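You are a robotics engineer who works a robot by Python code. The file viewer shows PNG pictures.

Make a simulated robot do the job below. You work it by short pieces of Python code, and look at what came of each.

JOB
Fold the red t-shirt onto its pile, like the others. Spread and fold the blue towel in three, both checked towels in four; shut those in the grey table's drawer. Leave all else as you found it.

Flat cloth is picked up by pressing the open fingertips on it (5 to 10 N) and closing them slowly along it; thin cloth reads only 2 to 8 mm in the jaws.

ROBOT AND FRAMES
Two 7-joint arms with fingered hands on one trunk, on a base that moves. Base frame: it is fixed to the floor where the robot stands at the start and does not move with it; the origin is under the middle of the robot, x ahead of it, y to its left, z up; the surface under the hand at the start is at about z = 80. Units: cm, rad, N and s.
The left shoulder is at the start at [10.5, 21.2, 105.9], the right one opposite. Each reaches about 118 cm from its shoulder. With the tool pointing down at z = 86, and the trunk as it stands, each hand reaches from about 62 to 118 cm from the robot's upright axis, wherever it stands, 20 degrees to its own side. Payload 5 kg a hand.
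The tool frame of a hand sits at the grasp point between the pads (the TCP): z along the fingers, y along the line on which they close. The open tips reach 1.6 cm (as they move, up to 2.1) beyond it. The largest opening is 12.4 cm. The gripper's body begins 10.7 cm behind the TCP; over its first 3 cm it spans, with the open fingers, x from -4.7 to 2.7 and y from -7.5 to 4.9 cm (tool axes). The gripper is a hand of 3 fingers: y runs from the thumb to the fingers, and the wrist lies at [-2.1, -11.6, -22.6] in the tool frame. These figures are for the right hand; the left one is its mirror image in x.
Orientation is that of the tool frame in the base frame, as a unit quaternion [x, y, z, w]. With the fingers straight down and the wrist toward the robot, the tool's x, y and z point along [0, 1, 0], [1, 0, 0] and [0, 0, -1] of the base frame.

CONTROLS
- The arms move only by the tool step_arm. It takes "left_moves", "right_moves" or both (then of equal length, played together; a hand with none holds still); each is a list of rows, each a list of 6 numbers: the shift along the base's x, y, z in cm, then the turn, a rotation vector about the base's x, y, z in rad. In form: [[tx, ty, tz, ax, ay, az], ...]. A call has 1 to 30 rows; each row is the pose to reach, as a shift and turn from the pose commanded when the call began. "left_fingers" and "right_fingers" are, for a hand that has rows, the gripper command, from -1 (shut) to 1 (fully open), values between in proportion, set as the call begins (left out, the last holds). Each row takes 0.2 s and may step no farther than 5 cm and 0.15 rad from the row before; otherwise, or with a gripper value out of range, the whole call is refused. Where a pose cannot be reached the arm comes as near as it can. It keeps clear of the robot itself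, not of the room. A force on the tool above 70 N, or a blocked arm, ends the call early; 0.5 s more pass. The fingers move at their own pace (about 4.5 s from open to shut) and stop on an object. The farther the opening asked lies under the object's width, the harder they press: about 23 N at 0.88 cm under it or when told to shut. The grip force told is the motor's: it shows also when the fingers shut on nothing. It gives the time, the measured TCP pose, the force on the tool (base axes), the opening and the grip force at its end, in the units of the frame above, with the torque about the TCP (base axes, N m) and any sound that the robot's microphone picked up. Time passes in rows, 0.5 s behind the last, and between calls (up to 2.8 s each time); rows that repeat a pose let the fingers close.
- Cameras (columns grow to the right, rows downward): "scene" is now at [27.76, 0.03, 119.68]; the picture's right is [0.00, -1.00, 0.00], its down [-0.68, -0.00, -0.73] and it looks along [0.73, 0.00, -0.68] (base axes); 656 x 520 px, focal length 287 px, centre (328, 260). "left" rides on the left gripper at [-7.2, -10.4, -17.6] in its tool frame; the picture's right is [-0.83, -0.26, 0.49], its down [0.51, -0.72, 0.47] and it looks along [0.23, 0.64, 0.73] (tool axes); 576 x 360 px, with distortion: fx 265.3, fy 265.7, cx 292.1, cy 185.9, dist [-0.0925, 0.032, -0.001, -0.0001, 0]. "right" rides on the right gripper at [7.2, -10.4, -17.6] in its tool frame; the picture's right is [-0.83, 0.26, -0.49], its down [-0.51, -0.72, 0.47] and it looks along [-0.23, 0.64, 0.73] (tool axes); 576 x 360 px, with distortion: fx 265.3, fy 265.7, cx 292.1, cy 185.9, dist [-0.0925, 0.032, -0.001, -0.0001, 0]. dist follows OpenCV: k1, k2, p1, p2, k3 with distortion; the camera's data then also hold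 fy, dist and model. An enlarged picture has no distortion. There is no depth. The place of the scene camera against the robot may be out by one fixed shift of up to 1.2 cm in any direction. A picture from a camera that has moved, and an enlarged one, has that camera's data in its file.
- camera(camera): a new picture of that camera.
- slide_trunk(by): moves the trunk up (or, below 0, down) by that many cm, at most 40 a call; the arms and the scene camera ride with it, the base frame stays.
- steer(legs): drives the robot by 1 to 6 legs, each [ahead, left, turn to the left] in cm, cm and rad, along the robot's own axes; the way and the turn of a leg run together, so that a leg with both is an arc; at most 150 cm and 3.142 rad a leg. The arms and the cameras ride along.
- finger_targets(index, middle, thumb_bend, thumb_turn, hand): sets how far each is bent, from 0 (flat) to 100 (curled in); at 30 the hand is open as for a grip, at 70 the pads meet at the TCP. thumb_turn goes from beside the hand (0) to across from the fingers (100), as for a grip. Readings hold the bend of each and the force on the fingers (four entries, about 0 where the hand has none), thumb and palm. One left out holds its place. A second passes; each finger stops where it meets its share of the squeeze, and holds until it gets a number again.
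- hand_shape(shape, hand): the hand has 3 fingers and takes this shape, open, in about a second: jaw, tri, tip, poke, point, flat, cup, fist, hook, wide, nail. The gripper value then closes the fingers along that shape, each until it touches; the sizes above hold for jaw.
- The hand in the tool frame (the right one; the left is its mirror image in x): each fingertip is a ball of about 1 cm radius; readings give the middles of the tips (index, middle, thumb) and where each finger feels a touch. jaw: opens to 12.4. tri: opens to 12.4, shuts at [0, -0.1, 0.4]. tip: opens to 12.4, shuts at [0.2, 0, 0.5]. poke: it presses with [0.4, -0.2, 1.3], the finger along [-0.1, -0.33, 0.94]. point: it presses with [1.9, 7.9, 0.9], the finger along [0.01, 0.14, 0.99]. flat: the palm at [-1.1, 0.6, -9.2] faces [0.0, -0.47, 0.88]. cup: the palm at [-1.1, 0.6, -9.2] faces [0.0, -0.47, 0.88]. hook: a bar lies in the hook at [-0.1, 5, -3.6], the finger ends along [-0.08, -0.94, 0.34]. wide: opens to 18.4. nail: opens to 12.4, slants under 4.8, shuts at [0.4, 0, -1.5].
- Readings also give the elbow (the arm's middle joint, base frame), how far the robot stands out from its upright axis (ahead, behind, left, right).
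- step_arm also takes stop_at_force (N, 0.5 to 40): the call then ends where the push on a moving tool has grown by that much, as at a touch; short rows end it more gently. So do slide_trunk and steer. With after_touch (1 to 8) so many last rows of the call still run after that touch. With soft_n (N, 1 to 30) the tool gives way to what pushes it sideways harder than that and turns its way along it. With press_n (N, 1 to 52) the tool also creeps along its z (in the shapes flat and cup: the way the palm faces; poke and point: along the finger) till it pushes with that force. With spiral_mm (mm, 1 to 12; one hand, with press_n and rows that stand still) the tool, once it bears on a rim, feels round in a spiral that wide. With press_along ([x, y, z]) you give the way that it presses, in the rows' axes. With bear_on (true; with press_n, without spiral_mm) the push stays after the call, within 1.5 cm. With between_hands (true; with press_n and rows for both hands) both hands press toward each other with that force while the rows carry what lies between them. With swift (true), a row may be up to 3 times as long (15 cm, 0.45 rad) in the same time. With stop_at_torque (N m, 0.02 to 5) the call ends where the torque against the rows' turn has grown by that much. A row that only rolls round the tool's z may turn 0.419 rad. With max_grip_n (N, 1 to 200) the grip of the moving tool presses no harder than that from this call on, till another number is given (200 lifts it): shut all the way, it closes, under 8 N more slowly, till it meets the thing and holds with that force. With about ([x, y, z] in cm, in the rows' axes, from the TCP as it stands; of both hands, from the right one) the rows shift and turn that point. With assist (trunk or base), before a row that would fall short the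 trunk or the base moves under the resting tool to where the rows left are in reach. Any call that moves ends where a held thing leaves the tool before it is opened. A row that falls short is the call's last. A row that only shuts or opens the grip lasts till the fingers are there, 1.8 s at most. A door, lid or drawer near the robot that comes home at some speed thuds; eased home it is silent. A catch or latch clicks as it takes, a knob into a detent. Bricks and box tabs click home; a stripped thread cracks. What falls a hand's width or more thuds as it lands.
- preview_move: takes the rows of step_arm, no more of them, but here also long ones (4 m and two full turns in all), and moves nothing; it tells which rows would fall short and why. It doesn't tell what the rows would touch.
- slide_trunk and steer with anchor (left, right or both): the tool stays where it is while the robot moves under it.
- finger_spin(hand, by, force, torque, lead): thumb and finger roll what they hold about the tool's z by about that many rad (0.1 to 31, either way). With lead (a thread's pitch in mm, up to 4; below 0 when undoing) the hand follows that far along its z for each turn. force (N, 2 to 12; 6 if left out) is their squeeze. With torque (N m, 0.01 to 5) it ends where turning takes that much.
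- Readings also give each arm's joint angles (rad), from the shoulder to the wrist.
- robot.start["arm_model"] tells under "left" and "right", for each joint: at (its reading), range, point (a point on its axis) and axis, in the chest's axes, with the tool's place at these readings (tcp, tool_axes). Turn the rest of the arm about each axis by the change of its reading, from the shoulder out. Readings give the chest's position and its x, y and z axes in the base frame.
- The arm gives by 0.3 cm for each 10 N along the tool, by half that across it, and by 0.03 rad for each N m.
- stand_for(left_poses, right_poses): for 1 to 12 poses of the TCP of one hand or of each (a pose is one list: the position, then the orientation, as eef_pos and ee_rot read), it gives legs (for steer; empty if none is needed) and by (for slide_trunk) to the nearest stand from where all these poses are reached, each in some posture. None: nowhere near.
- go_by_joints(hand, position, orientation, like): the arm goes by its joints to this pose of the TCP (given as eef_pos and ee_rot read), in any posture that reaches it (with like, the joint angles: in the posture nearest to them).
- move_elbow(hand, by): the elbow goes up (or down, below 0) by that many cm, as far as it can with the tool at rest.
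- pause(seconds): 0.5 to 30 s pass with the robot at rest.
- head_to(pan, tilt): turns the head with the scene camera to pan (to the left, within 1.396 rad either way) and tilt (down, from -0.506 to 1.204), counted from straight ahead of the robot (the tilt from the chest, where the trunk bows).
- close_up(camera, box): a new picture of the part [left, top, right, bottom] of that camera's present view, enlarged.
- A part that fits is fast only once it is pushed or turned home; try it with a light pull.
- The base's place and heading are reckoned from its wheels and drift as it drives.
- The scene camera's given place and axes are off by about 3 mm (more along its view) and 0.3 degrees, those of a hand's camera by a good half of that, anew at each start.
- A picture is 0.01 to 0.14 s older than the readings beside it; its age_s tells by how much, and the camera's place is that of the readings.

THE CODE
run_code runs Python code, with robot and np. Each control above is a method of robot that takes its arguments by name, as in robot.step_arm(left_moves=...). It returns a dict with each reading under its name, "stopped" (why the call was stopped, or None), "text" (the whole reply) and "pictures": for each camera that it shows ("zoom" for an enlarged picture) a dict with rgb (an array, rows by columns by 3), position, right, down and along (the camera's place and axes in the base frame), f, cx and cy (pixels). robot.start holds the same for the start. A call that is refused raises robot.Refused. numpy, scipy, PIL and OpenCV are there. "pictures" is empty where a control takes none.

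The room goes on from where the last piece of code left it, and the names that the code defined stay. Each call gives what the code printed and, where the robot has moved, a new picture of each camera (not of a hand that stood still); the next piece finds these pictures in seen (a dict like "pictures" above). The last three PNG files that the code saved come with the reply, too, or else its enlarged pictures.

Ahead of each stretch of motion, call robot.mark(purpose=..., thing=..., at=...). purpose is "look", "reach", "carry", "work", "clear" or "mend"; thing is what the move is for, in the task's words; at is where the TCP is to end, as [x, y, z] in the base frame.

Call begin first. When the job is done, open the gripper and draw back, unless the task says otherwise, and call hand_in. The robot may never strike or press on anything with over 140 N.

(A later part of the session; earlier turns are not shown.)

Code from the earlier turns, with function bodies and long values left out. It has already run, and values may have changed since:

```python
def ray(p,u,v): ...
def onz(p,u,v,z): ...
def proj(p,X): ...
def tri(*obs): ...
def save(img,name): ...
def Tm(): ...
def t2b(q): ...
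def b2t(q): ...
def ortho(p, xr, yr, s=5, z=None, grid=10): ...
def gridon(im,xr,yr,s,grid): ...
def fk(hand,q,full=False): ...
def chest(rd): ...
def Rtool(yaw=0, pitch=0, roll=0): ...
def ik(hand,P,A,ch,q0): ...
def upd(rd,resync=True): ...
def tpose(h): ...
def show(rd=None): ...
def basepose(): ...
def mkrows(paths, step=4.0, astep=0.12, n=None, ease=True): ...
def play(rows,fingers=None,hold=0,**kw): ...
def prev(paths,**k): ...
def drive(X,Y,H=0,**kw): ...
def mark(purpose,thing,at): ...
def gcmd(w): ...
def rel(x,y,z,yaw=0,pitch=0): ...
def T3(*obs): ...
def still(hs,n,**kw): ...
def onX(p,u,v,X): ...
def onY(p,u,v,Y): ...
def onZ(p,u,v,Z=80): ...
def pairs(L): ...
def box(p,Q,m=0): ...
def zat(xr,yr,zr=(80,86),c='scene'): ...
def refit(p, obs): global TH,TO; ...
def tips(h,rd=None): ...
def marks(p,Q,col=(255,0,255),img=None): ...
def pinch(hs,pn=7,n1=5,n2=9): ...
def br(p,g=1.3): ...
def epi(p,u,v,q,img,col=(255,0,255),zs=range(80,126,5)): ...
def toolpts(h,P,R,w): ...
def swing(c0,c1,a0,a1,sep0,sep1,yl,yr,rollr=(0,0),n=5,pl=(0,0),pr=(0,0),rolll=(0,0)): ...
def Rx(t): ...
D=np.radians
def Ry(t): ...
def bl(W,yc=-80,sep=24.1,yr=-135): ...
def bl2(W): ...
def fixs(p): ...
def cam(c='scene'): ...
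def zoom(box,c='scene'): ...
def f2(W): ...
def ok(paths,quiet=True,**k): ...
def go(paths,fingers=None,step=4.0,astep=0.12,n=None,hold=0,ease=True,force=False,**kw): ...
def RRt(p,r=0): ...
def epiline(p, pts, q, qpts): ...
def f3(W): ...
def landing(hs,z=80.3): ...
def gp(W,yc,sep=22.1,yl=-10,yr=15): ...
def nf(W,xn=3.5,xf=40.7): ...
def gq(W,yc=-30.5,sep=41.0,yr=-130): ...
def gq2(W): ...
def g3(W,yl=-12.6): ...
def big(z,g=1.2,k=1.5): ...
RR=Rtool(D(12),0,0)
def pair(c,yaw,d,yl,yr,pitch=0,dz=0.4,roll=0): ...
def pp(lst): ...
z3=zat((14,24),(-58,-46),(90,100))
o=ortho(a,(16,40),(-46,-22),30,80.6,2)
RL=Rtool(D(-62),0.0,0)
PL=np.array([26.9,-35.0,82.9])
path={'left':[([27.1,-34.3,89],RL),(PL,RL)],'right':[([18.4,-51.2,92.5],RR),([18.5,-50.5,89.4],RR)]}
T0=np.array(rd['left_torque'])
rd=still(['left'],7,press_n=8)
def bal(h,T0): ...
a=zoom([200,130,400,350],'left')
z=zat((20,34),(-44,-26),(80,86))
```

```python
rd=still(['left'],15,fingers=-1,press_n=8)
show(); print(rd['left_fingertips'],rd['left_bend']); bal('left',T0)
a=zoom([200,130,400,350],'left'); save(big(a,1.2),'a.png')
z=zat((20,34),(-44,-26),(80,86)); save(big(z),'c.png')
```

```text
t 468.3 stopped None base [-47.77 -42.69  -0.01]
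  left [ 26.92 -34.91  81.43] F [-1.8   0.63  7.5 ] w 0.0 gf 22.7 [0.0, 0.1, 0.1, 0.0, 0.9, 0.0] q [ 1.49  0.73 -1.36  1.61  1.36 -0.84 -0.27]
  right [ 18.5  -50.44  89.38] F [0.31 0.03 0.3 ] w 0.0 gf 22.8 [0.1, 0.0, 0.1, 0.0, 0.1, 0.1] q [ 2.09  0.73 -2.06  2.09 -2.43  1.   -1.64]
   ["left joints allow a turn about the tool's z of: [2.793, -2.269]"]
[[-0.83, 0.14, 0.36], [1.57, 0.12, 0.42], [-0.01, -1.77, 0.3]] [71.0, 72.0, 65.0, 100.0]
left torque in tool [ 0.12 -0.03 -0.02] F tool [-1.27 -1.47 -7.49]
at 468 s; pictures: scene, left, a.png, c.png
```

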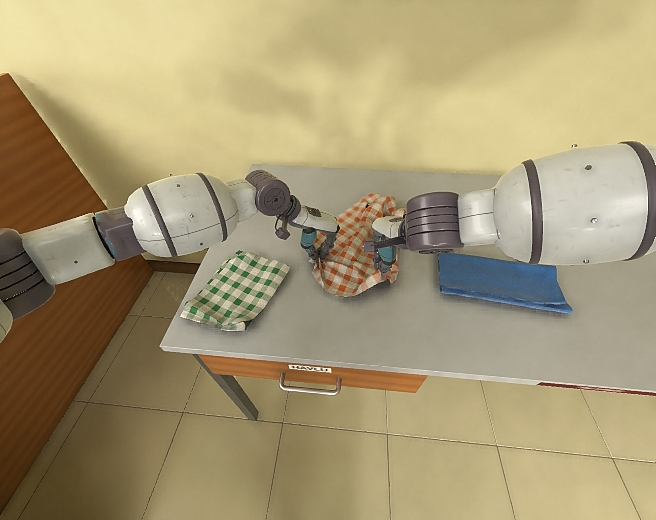

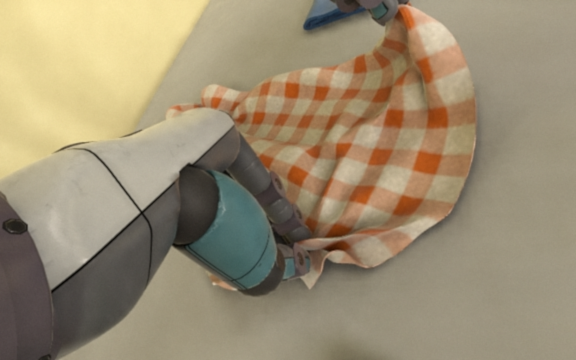

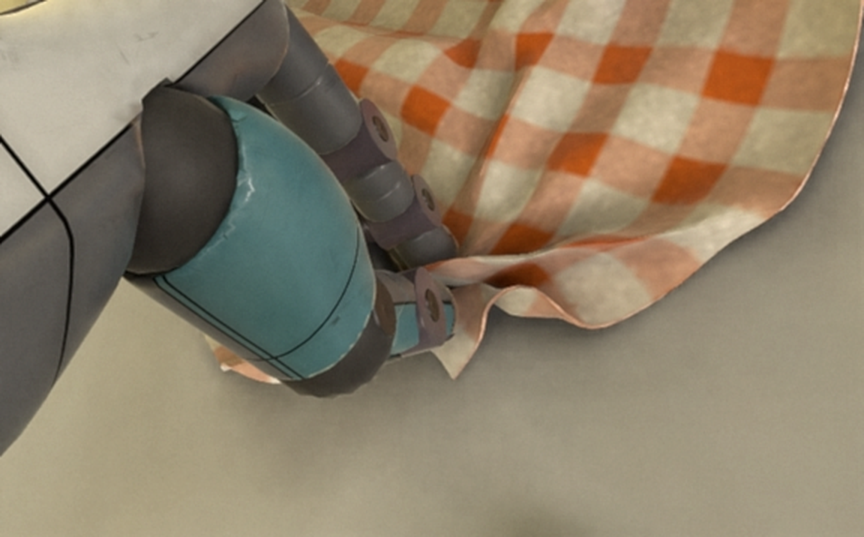

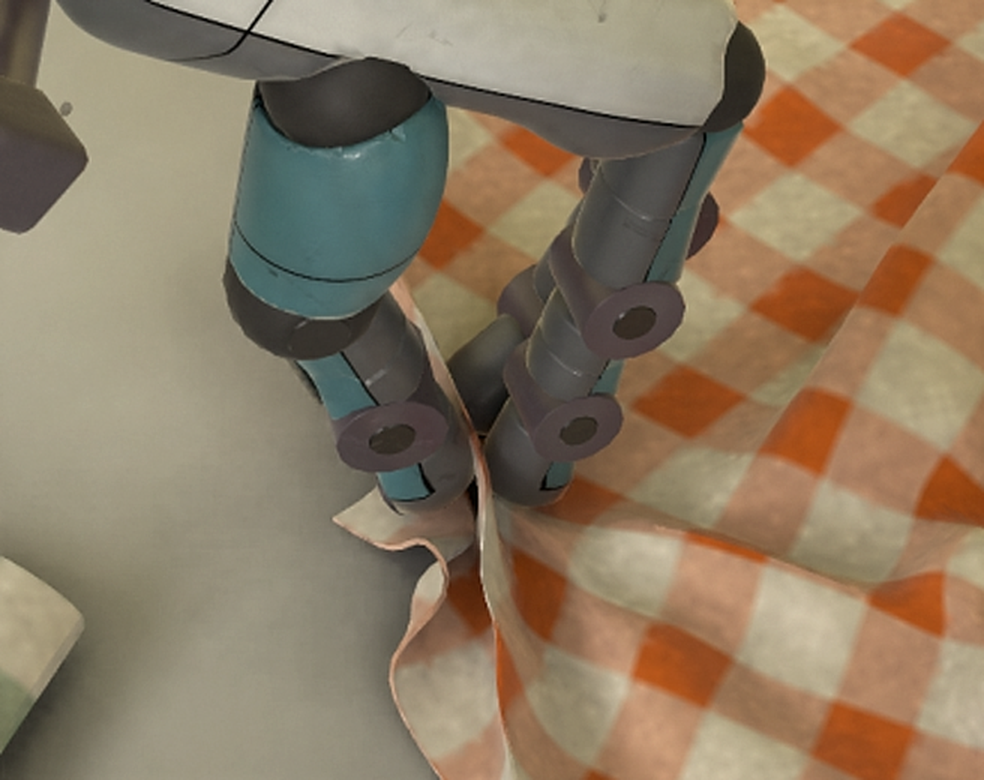

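```python
mark('work','orange checked towel',[48,-46,131])
q=pair([24,-43.5,97],-22,20.5,-60,12)
p1={'left':[([26.9,-34.9,85],RL),q[0]],'right':[([18.6,-50.8,90.5],RR),q[1]]}
w2=[pair([34,-45,113],-10,21.5,-52,16,0.1),pair([48,-46,131],0,21.5,-42,20,0.25)]
print(ok({h:p1[h]+pp(w2)[h] for h in p1}))
rd=go(p1,step=2.5); show()
if rd['left_finger_force']>18 and rd['right_finger_force']>18:
    rd=go(pp(w2),step=3.2); show()
z=zat((40,56),(-70,-22),(78,136)); save(big(z),'c.png')
```

```text
True
t 470.4 stopped None base [-47.77 -42.69  -0.01]
  left [ 27.81 -34.02  96.59] F [ 0.33 -0.51  0.3 ] w 0.0 gf 23.2 [0.0, 0.1, 0.0, 0.1, 0.1, 0.1] q [ 1.65  0.79 -1.28  1.71  1.47 -1.01 -0.19]
  right [ 20.25 -53.01  97.29] F [ 0.22 -0.01 -0.1 ] w 0.0 gf 23.2 [0.0, 0.0, 0.0, 0.0, 0.0, 0.0] q [ 2.23  0.79 -2.04  2.1  -2.25  1.   -1.78]
   ["left joints allow a turn about the tool's z of: [2.793, -2.967]", "right joints allow a turn about the tool's z of: [5.411, -0.698]"]
t 474.1 stopped None base [-47.77 -42.69  -0.01]
  left [ 47.94 -35.27 130.57] F [-0.44 -0.74 -0.3 ] w 0.0 gf 23.1 [0.0, 0.0, 0.1, 0.0, 0.0, 0.0] q [ 2.08  0.49 -1.19  1.19  1.38 -1.15 -0.09]
  right [ 48.11 -56.74 131.34] F [-0.64 -0.28  0.4 ] w 0.0 gf 23.0 [0.0, 0.0, 0.1, 0.1, 0.0, 0.1] q [ 2.44  0.57 -1.84  1.29 -1.62  0.87 -2.72]
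   ["left joints allow a turn about the tool's z of: [1.047, -2.618]", "right joints allow a turn about the tool's z of: [2.269, -0.175]"]
at 475 s; pictures: scene, right, left, c.png
```

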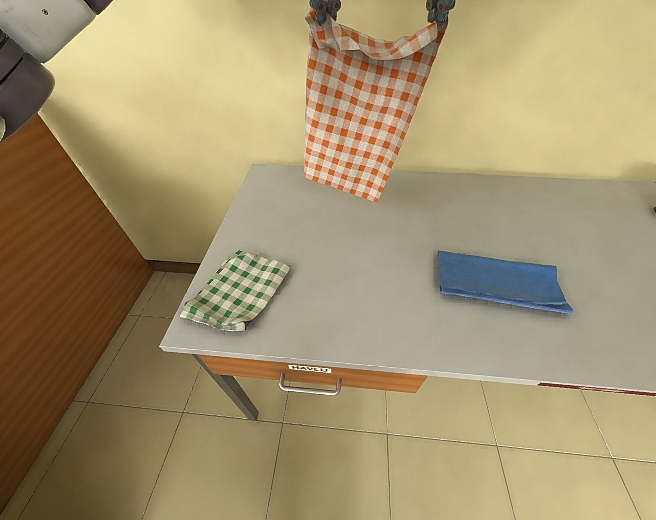

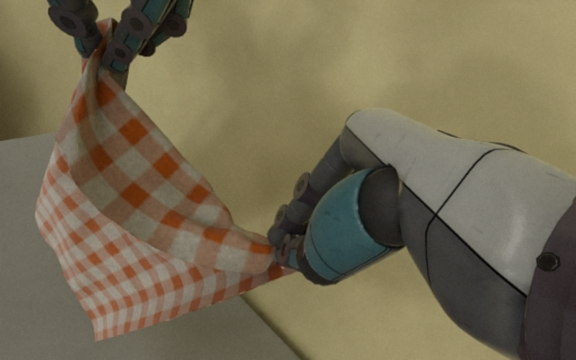

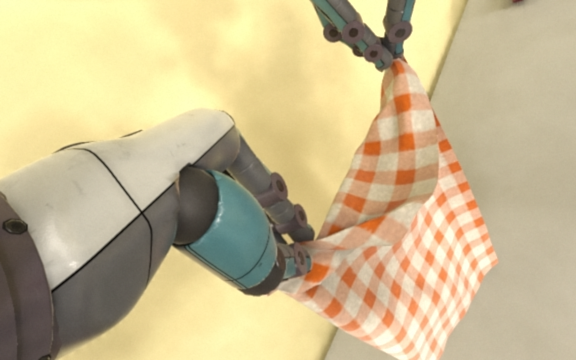

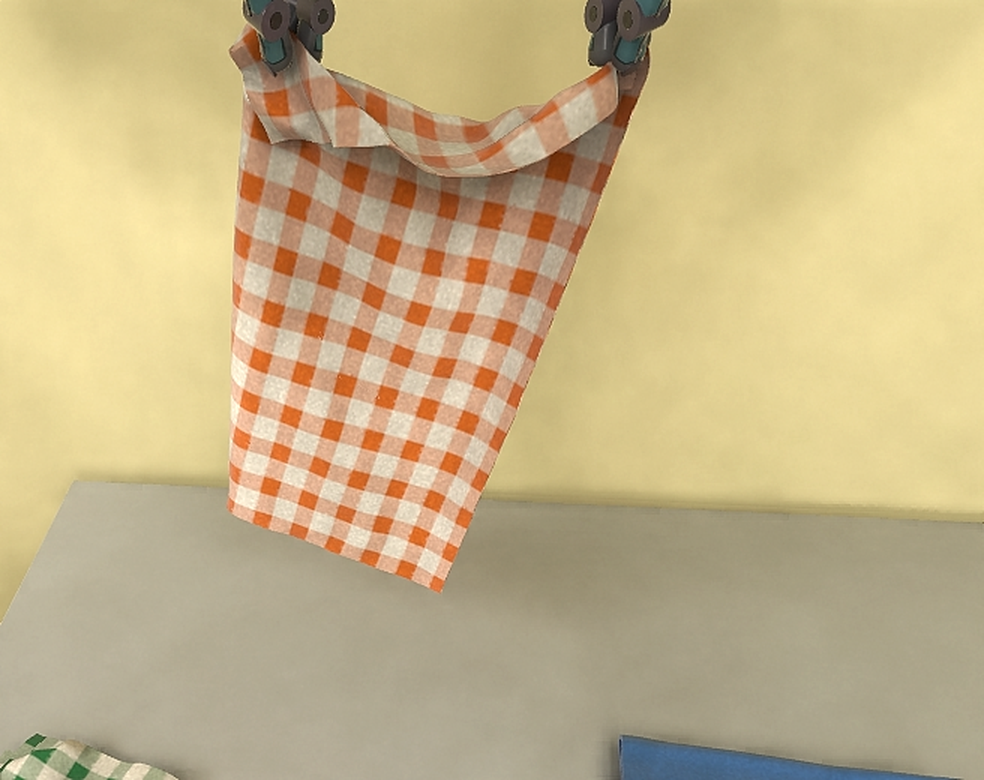

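```python
z=zat((40,56),(-70,-22),(78,136)); save(big(z),'a.png')
pl=cam('left'); pr=cam('right'); save(big(pl,1.1,2),'b.png'); save(big(pr,1.7,2),'c.png')
```

```text
at 477 s; pictures: a.png, b.png, c.png
```

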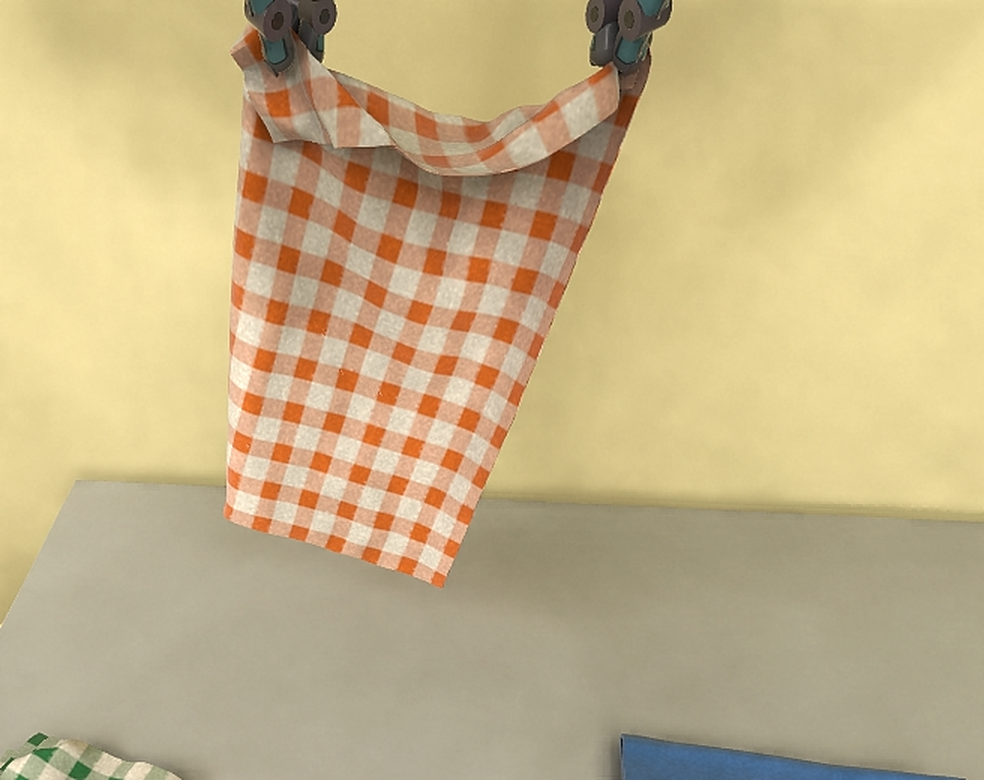

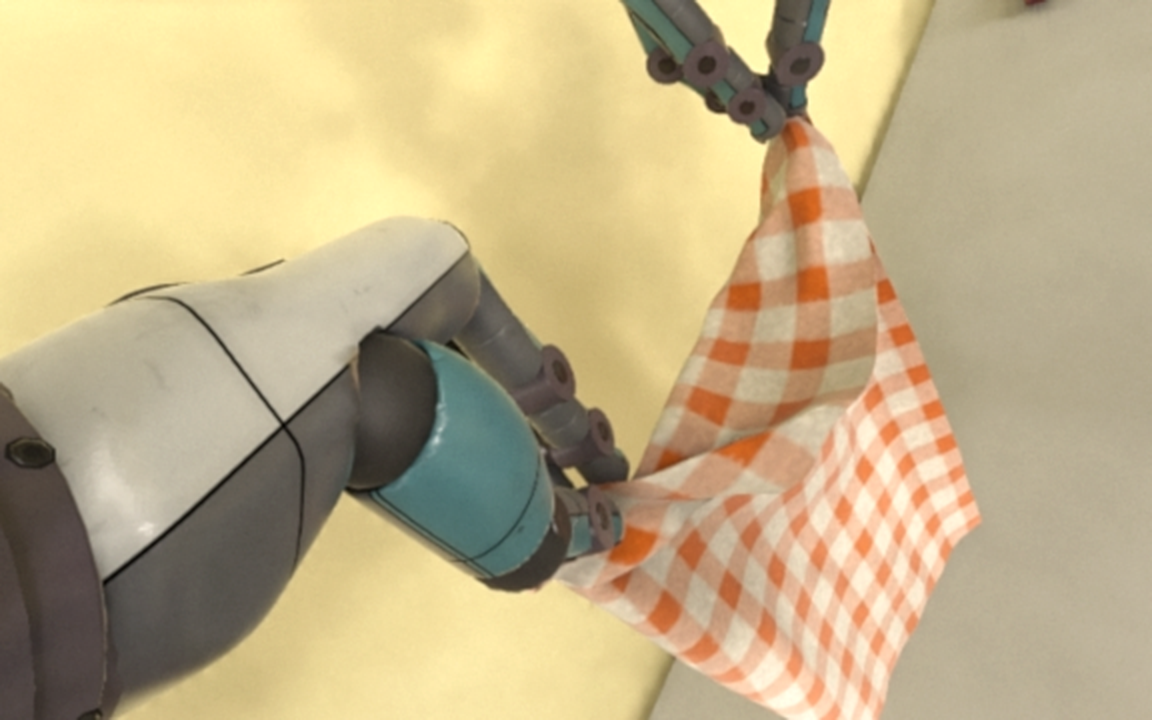

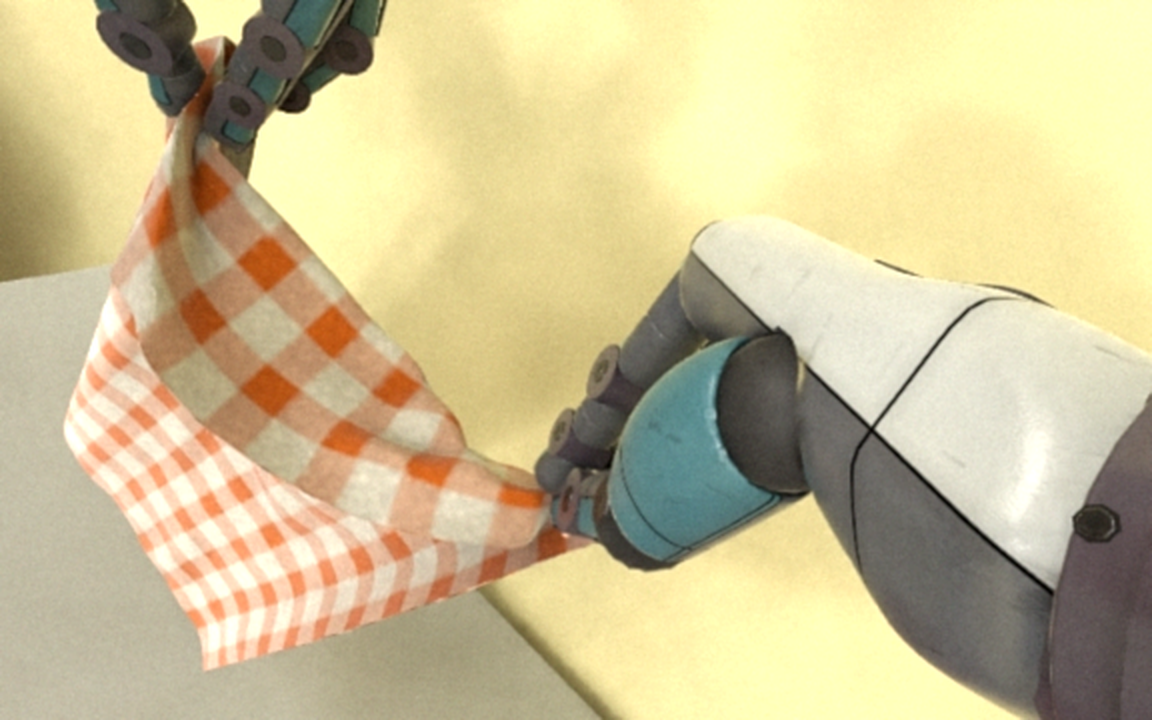

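```python
br_=T3((z,443/1.5,586/1.5),(pl,981/2,522/2),(pr,205/2,669/2)); print(br_)
zb=br_[0][2]
zh=131-(zb-82.0)
w=[pair([50,-46,zh],0,22,8,8,0.25)]
print(zh,ok(pp(w)))
mark('work','orange checked towel',[50,-46,zh])
rd=go(pp(w),astep=0.1); show()
z=zat((40,56),(-70,-22),(78,136)); save(big(z),'c.png')
```

```text
(array([ 45.24, -50.  ,  87.6 ]), array([0.23, 0.36, 0.5 ]))
125.39967534303372 True
t 479.9 stopped None base [-47.77 -42.69  -0.01]
  left [ 50.03 -34.99 124.98] F [ 0.02 -0.54  0.1 ] w 0.0 gf 23.0 [0.0, 0.1, 0.0, 0.0, 0.0, 0.1] q [ 2.06  0.46 -1.32  1.33  0.83 -1.32  1.02]
  right [ 50.1  -57.07 125.75] F [-0.59 -0.15  0.4 ] w 0.0 gf 23.1 [0.1, 0.1, 0.0, 0.0, 0.0, 0.1] q [ 2.41  0.55 -1.9   1.3  -1.8   0.86 -2.38]
   ["left joints allow a turn about the tool's z of: [1.92, -1.571]", "right joints allow a turn about the tool's z of: [1.92, -0.349]"]
at 480 s; pictures: scene, right, left, c.png
```

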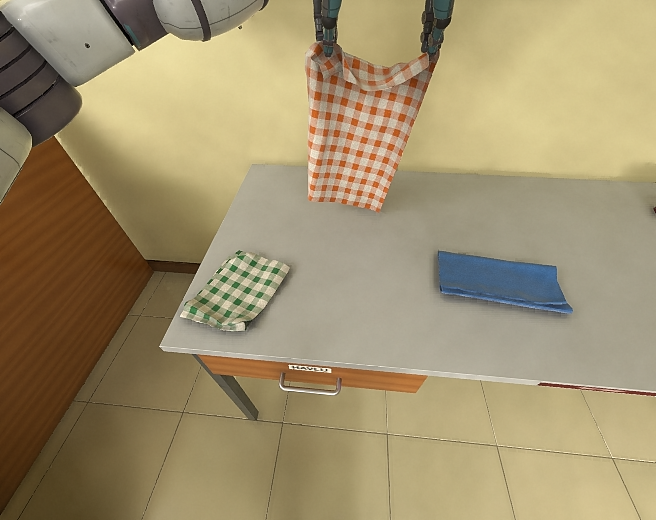

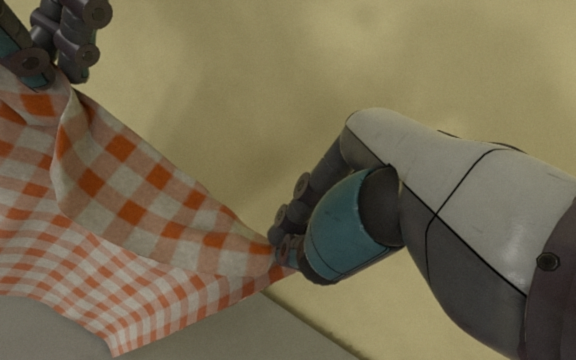

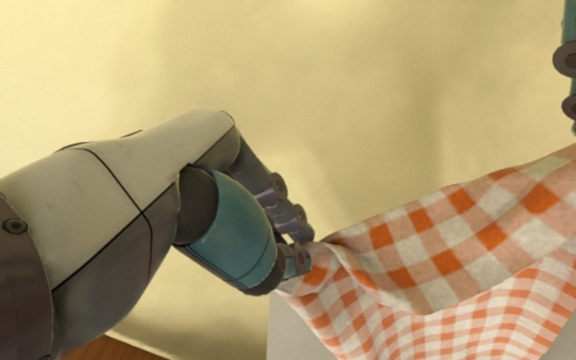

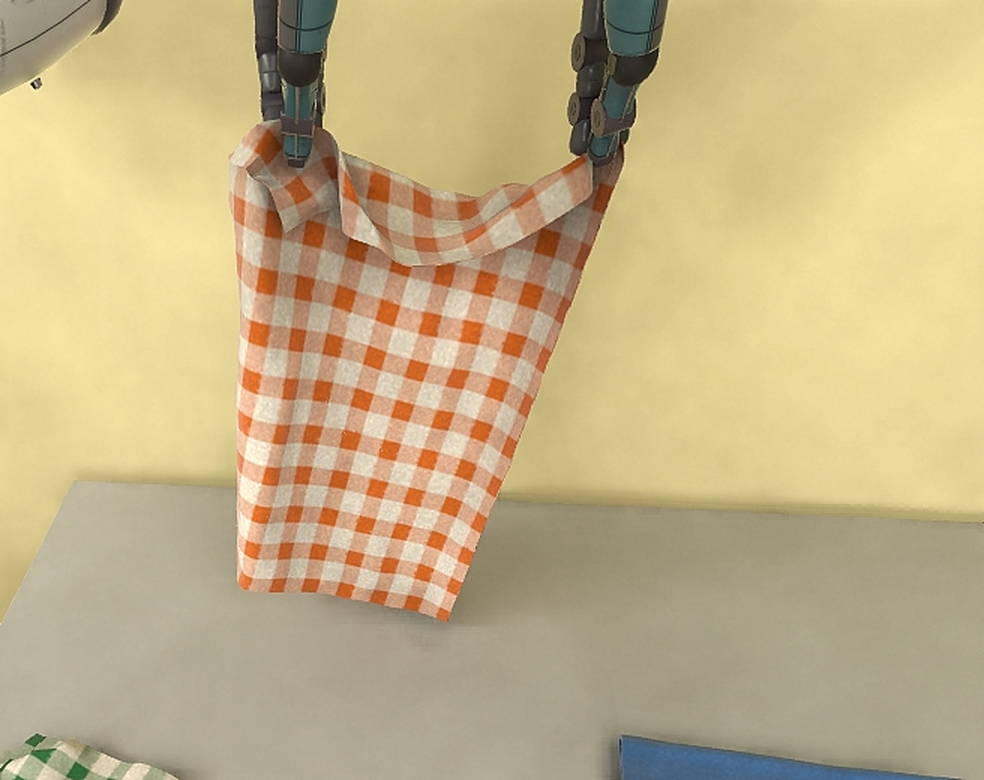

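```python
w=[pair([52,-42,123.2],0,22,5,8,0.25,dz=4.8)]
print(ok(pp(w)))
rd=go(pp(w),step=1.5); show()
z=zat((40,56),(-70,-18),(78,132)); save(big(z),'c.png')
```

```text
True
t 483.7 stopped None base [-47.77 -42.69  -0.01]
  left [ 51.99 -30.96 122.77] F [ 0.08 -0.94  0.  ] w 0.0 gf 23.0 [0.0, 0.0, 0.2, 0.0, 0.0, 0.0] q [ 2.02  0.5  -1.31  1.29  0.85 -1.24  0.91]
  right [ 52.07 -53.02 127.89] F [-0.37 -0.16  0.3 ] w 0.0 gf 23.1 [0.1, 0.0, 0.0, 0.0, 0.0, 0.1] q [ 2.41  0.45 -1.9   1.2  -1.76  0.87 -2.39]
   ["left joints allow a turn about the tool's z of: [1.745, -1.571]", "right joints allow a turn about the tool's z of: [1.745, -0.349]"]
at 484 s; pictures: scene, right, left, c.png
```

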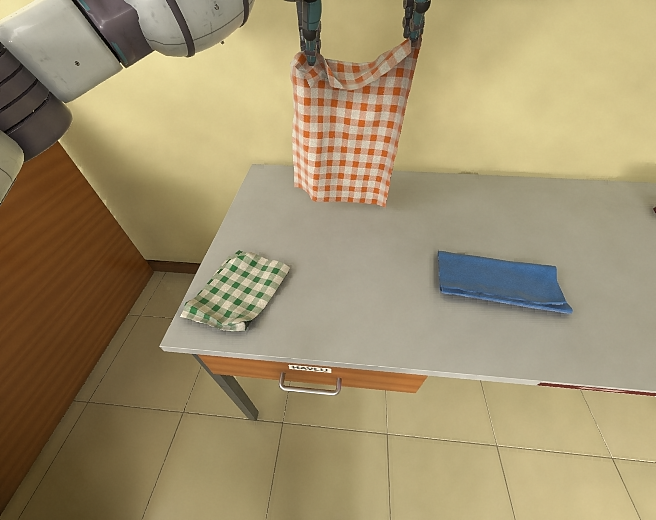

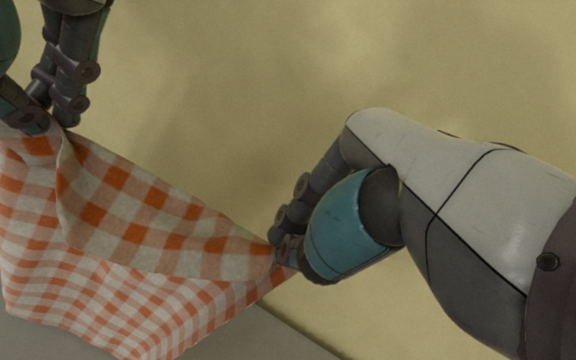

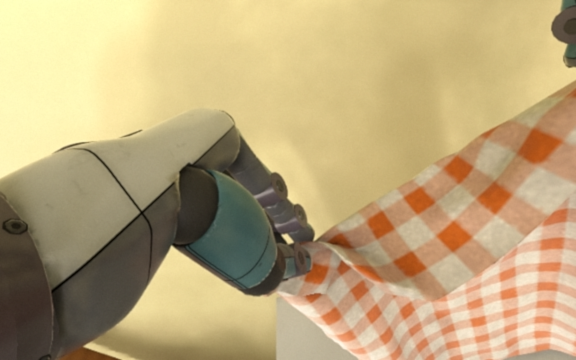

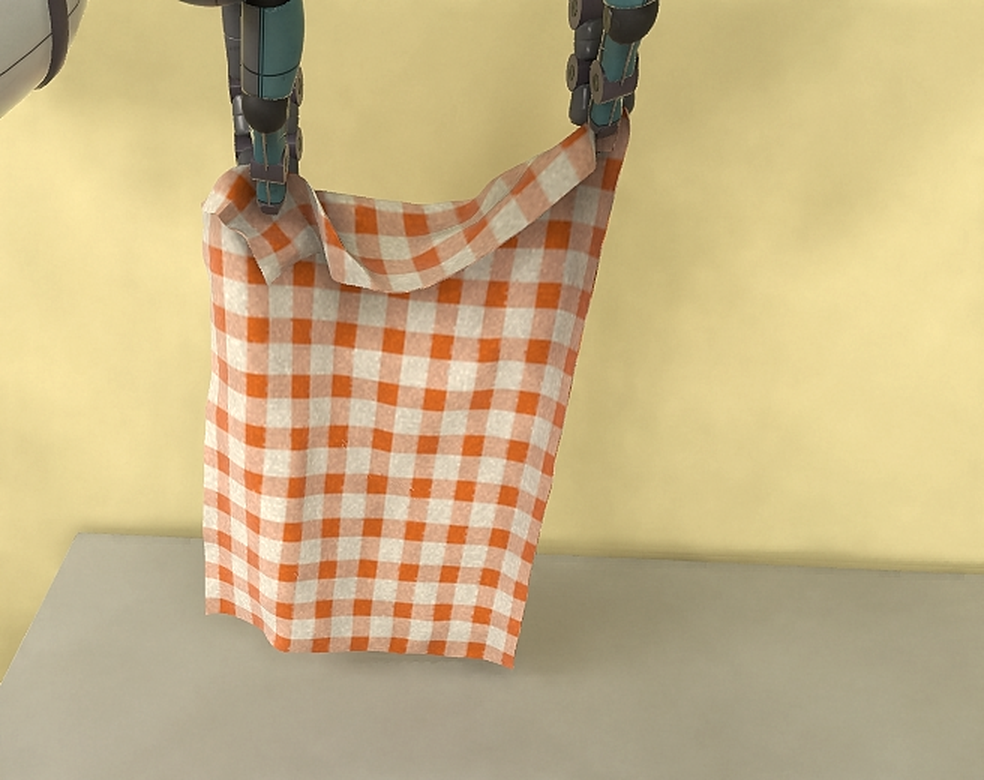

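```python
def LR(l,r,p,yl=0,yr=5): return ((l,Ry(-p)@Rtool(D(yl),0,0)),(r,Ry(-p)@Rtool(D(yr),0,0)))
print(np.round(Ry(-.25)@Rtool(0,0,0)-Rtool(0,.25,0),3))
w=[LR([52,-35,121.5],[52,-57,126.6],.25,5,8),LR([46,-35.8,117],[46,-57.8,122],.22,3,7),LR([27,-36.5,101],[25,-58.3,104],.1,-5,6),LR([12.5,-37,90],[8.2,-58.6,90.8],-.25,-12,5),LR([8,-37,85],[3.5,-58.6,85.3],-.55,-15,5)]
print(ok(pp(w)))
```

```text
[[0. 0. 0.]
 [0. 0. 0.]
 [0. 0. 0.]]
True
at 486 s; pictures: scene
```

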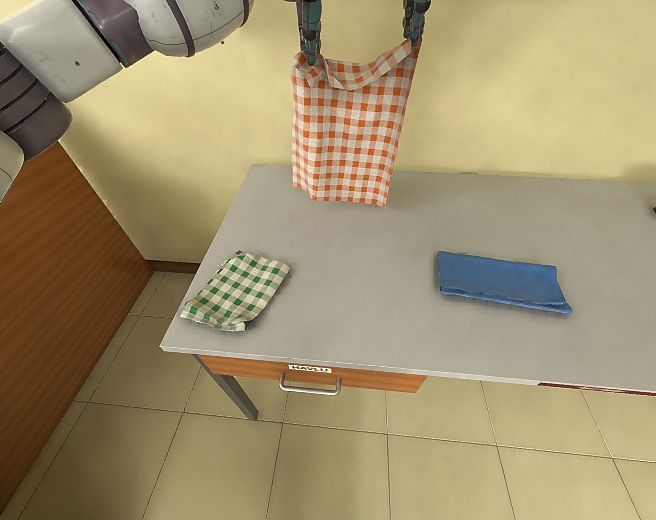

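```python
mark('work','orange checked towel',[8,-37,85])
rd=go(pp(w),step=2.8); show()
z=zat((-3,55),(-68,-22),(80,88)); save(big(z),'c.png')
```

```text
t 491.8 stopped None base [-47.77 -42.69  -0.01]
  left [  7.99 -37.01  84.6 ] F [ 0.07 -0.41  0.  ] w 0.0 gf 23.0 [0.0, 0.0, 0.0, 0.0, 0.1, 0.0] q [ 1.6   0.77 -1.51  2.    1.2  -1.31  1.03]
  right [  3.53 -58.63  85.27] F [ 1.55  0.46 -0.3 ] w 0.0 gf 23.1 [0.0, 0.0, 0.0, 0.0, 0.1, 0.0] q [ 2.16  0.85 -2.2   2.14 -1.84  1.02 -1.88]
   ["left joints allow a turn about the tool's z of: [3.665, -2.618]", "right joints allow a turn about the tool's z of: [5.411, -0.698]"]
at 492 s; pictures: scene, right, left, c.png
```

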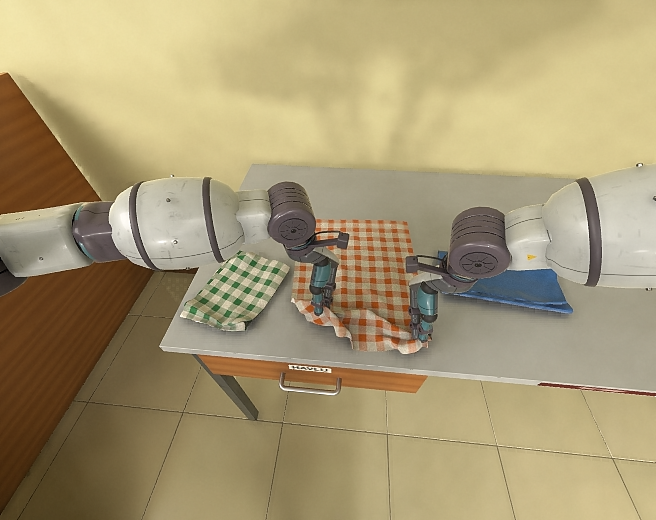

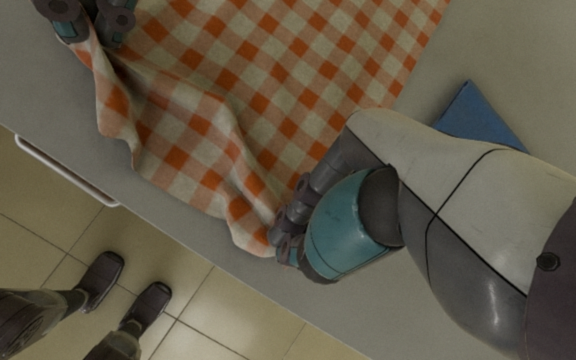

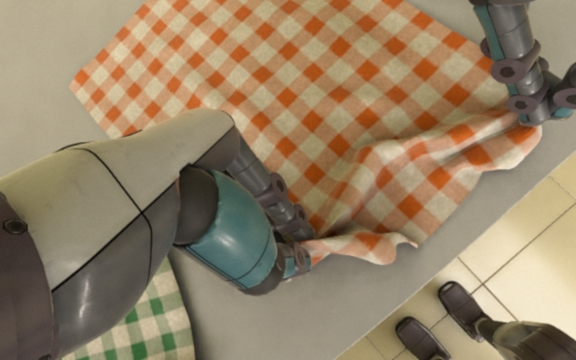

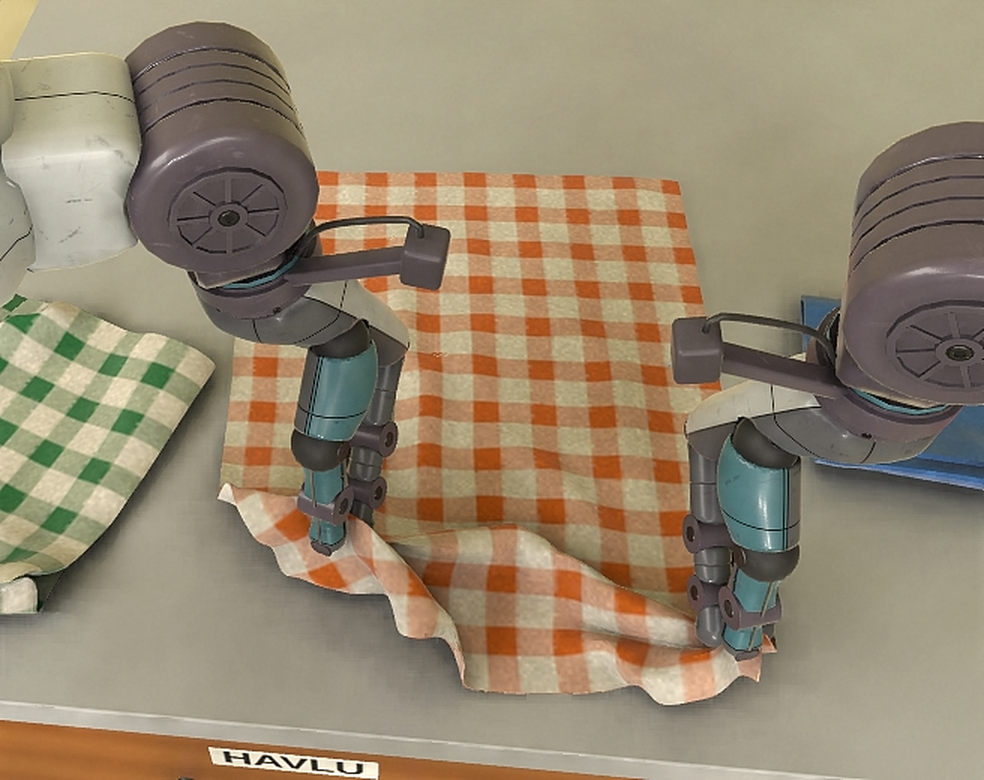

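```python
mark('clear','orange checked towel',[16,-28,93])
w1=[LR([6.8,-36,84.8],[2.7,-59.4,85.4],-.5,-15,5)]
rd=go(pp(w1),fingers={'left':gcmd(6),'right':gcmd(6)},n=8); show()
w2=[LR([6.5,-35,89],[2.7,-60,89.5],-.4,-12,4),LR([17,-27,95],[17,-65,95],0,0,0)]
rd=go(pp(w2),step=3.5); show()
z=zat((-3,55),(-68,-22),(80,88)); save(big(z),'c.png')
save(ortho(z,(-6,54),(-70,-20),14,80.3,5),'b.png')
```

```text
t 493.7 stopped None base [-47.77 -42.69  -0.01]
  left [  6.83 -35.97  84.33] F [ 0.15 -0.59  0.1 ] w 6.0 gf 0.0 [0.0, 0.1, 0.0, 0.0, 0.0, 0.0] q [ 1.59  0.81 -1.52  2.06  1.14 -1.3   1.06]
  right [  2.8  -59.39  85.4 ] F [ 1.42  0.51 -0.2 ] w 5.95 gf 0.1 [0.0, 0.1, 0.1, 0.0, 0.0, 0.1] q [ 2.11  0.91 -2.14  2.19 -1.93  1.06 -1.86]
   ["left joints allow a turn about the tool's z of: [3.84, -2.094]", "right joints allow a turn about the tool's z of: [5.411, -0.698]"]
t 495.7 stopped None base [-47.77 -42.69  -0.01]
  left [ 17.02 -26.91  94.6 ] F [ 0.08 -0.18 -0.1 ] w 6.0 gf 0.0 [0.0, 0.0, 0.0, 0.1, 0.0, 0.0] q [ 1.68  0.98 -1.46  2.21  0.72 -1.35  1.3 ]
  right [ 17.09 -65.05  94.91] F [0.09 0.04 0.2 ] w 5.95 gf 0.1 [0.1, 0.0, 0.0, 0.0, 0.1, 0.0] q [ 2.22  1.03 -2.09  2.2  -2.34  1.05 -1.71]
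   ["left joints allow a turn about the tool's z of: [4.189, -1.745]", "right joints allow a turn about the tool's z of: [5.236, -0.698]"]
at 496 s; pictures: scene, right, left, c.png, b.png
```

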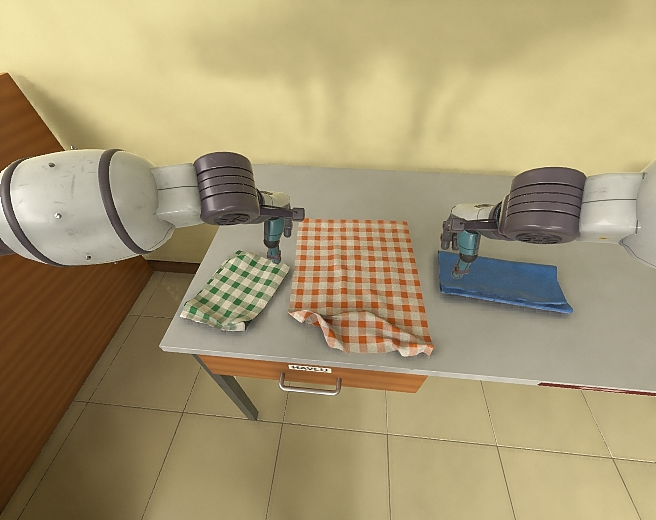

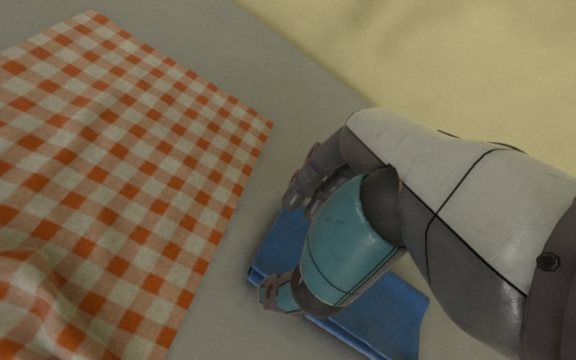

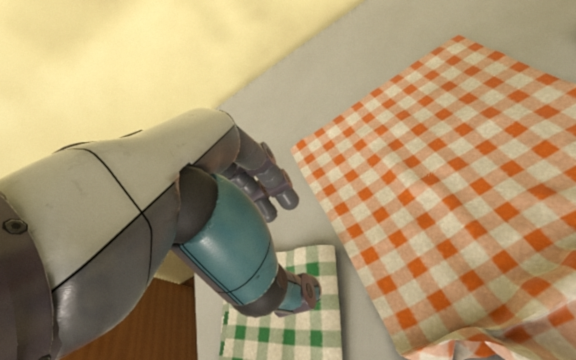

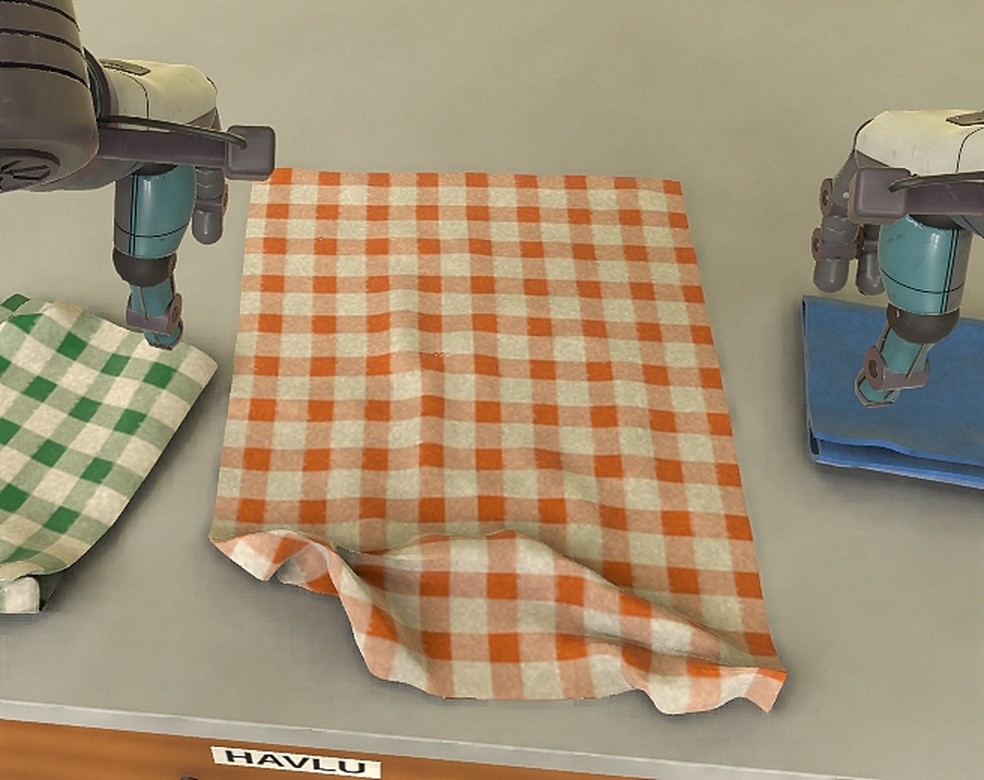

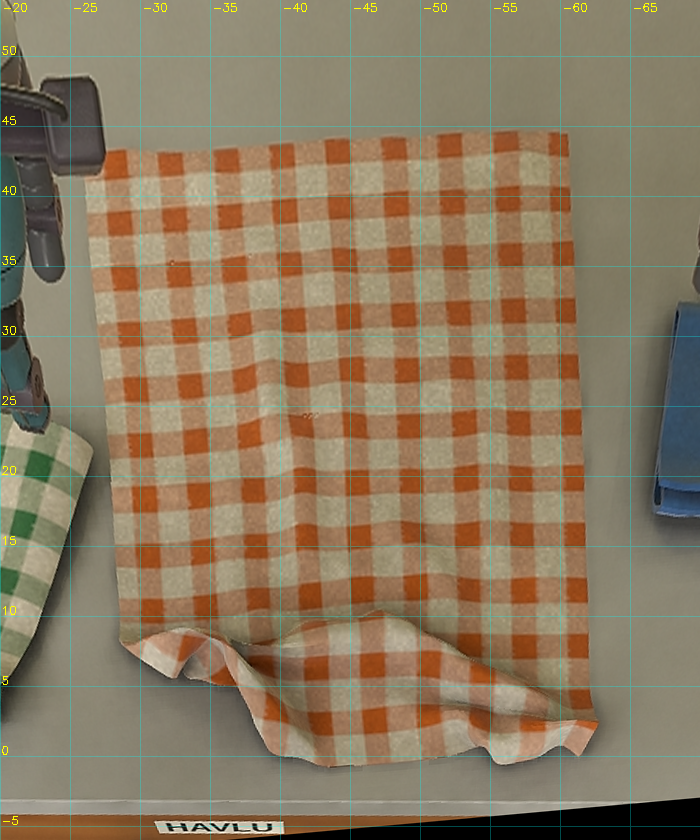

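```python
z1=zat((-1,12),(-44,-26),(80,85)); save(big(z1),'a.png')
z2_=zat((-2,10),(-64,-48),(80,85)); save(big(z2_),'b.png')
```

```text
at 496 s; pictures: a.png, b.png
```

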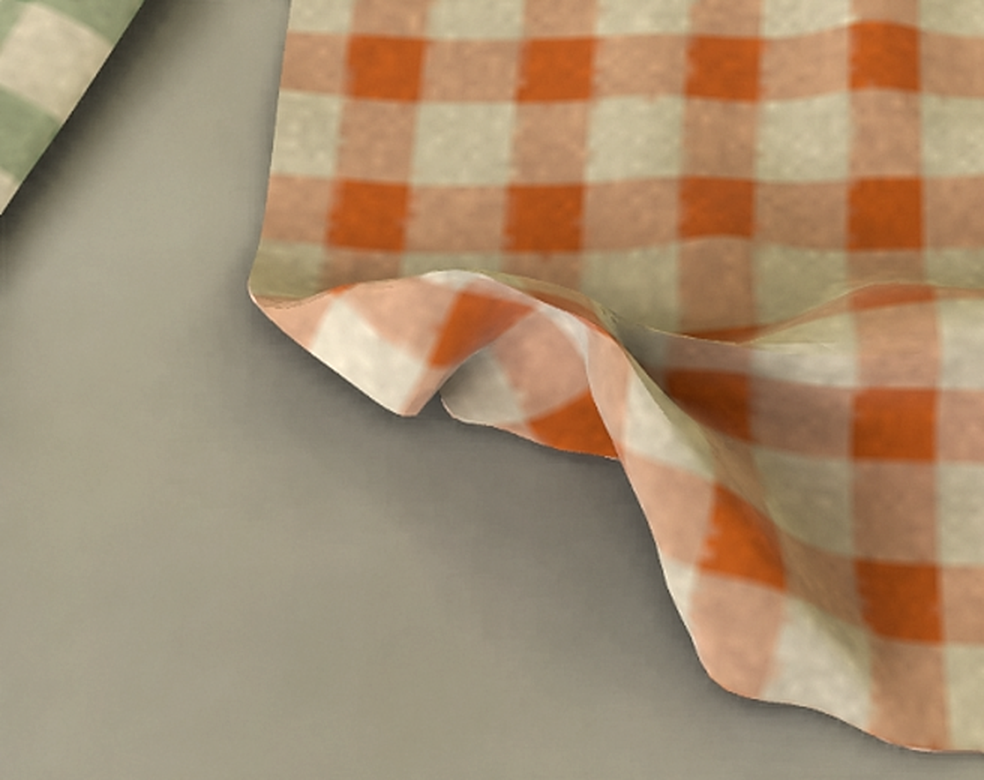

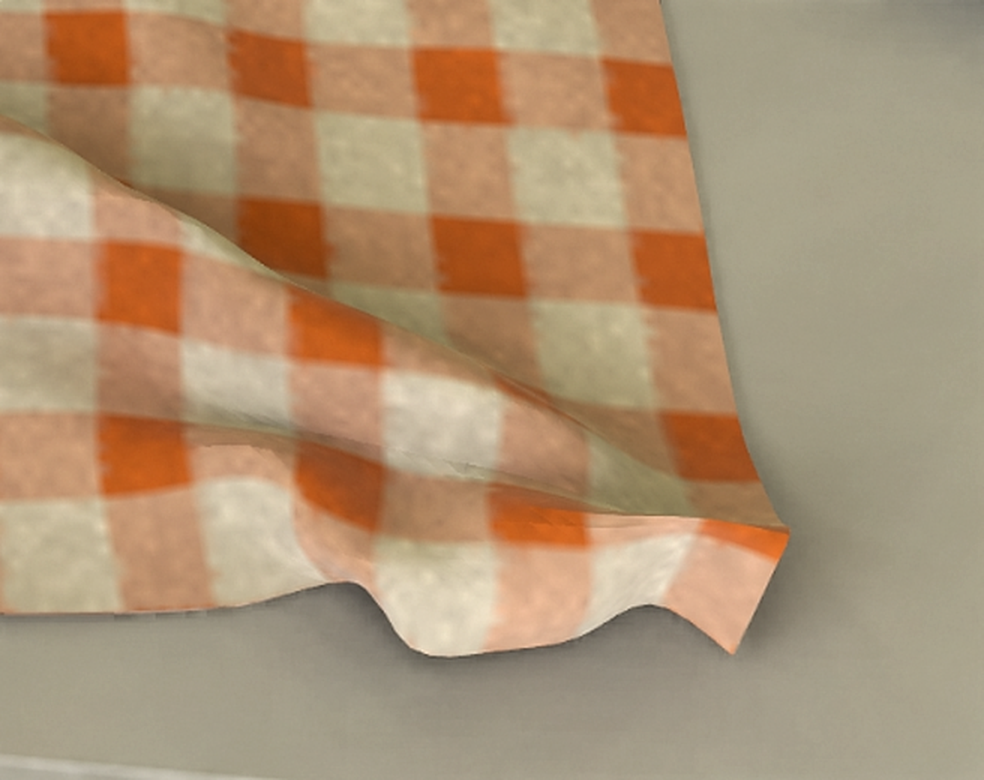

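```python
w=[LR([32,-29,88],[32,-59,88.4],0,0,0),LR([37.5,-29.8,82.5],[38,-56.5,82.5],0,0,0)]
w2=[LR([49.5,-31.3,82],[50,-58,82],0,0,0)]
print(ok(pp(w+w2)))
mark('reach','orange checked towel',[37.5,-29.8,82])
rd=go(pp(w),step=3.5); show()
mark('work','orange checked towel',[49.5,-31.3,81.5])
rd=still(['left','right'],4,press_n=5); show()
a=np.array(tpose('left')); b=np.array(tpose('right'))
dv=t2b(a+np.array([12,-1.5,0]))-t2b(a)
s=np.array([0.05,0.16,0.33,0.5,0.67,0.84,0.95,1.0])
rows=[list(dv*k)+[0,0,0] for k in s]
rd=upd(robot.step_arm(left_moves=rows,right_moves=rows,press_n=5)); show()
z=zat((-3,58),(-68,-22),(80,88)); save(big(z),'c.png')
save(ortho(z,(-2,60),(-70,-20),14,80.3,5),'b.png')
```

```text
True
t 498.2 stopped None base [-47.78 -42.69  -0.01]
  left [ 37.46 -29.79  82.09] F [-0.08 -0.58  0.1 ] w 6.0 gf 0.2 [0.0, 0.0, 0.0, 0.1, 0.0, 0.0] q [ 1.62  0.66 -1.51  1.54  0.7  -1.04  1.12]
  right [ 38.05 -56.53  82.48] F [ 0.04 -0.09  0.1 ] w 5.95 gf 0.0 [0.1, 0.0, 0.0, 0.0, 0.0, 0.1] q [ 1.98  0.57 -2.05  1.51 -2.28  0.8  -1.78]
   ["left joints allow a turn about the tool's z of: [2.443, -2.618]", "right joints allow a turn about the tool's z of: [2.443, -0.524]"]
t 499.5 stopped None base [-47.77 -42.69  -0.01]
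  left [ 37.46 -29.79  81.44] F [ 0.35 -0.06  3.  ] w 6.0 gf 0.1 [0.0, 0.1, 0.1, 0.0, 0.0, 0.0] q [ 1.61  0.65 -1.51  1.53  0.69 -1.03  1.12]
  right [ 38.11 -56.5   82.12] F [-0.64 -0.28  5.8 ] w 5.95 gf 0.1 [0.1, 0.0, 0.0, 0.0, 0.0, 0.1] q [ 1.97  0.57 -2.05  1.5  -2.29  0.8  -1.77]
   ["left joints allow a turn about the tool's z of: [2.443, -2.618]", "right joints allow a turn about the tool's z of: [2.443, -0.524]"]
t 501.7 stopped None base [-47.77 -42.69  -0.01]
  left [ 49.37 -31.29  81.46] F [-0.84  0.18  3.1 ] w 6.05 gf 0.0 [0.0, 0.0, 0.0, 0.0, 0.0, 0.1] q [ 1.64  0.43 -1.45  1.07  0.81 -0.91  0.86]
  right [ 50.03 -58.01  82.16] F [-1.48 -0.1   4.4 ] w 6.05 gf 0.0 [0.0, 0.0, 0.0, 0.1, 0.0, 0.0] q [ 1.91  0.4  -2.01  1.04 -1.98  0.66 -2.16]
   ["left joints allow a turn about the tool's z of: [1.222, -1.396]", "right joints allow a turn about the tool's z of: [1.396, -0.349]"]
at 502 s; pictures: scene, right, left, c.png, b.png
```

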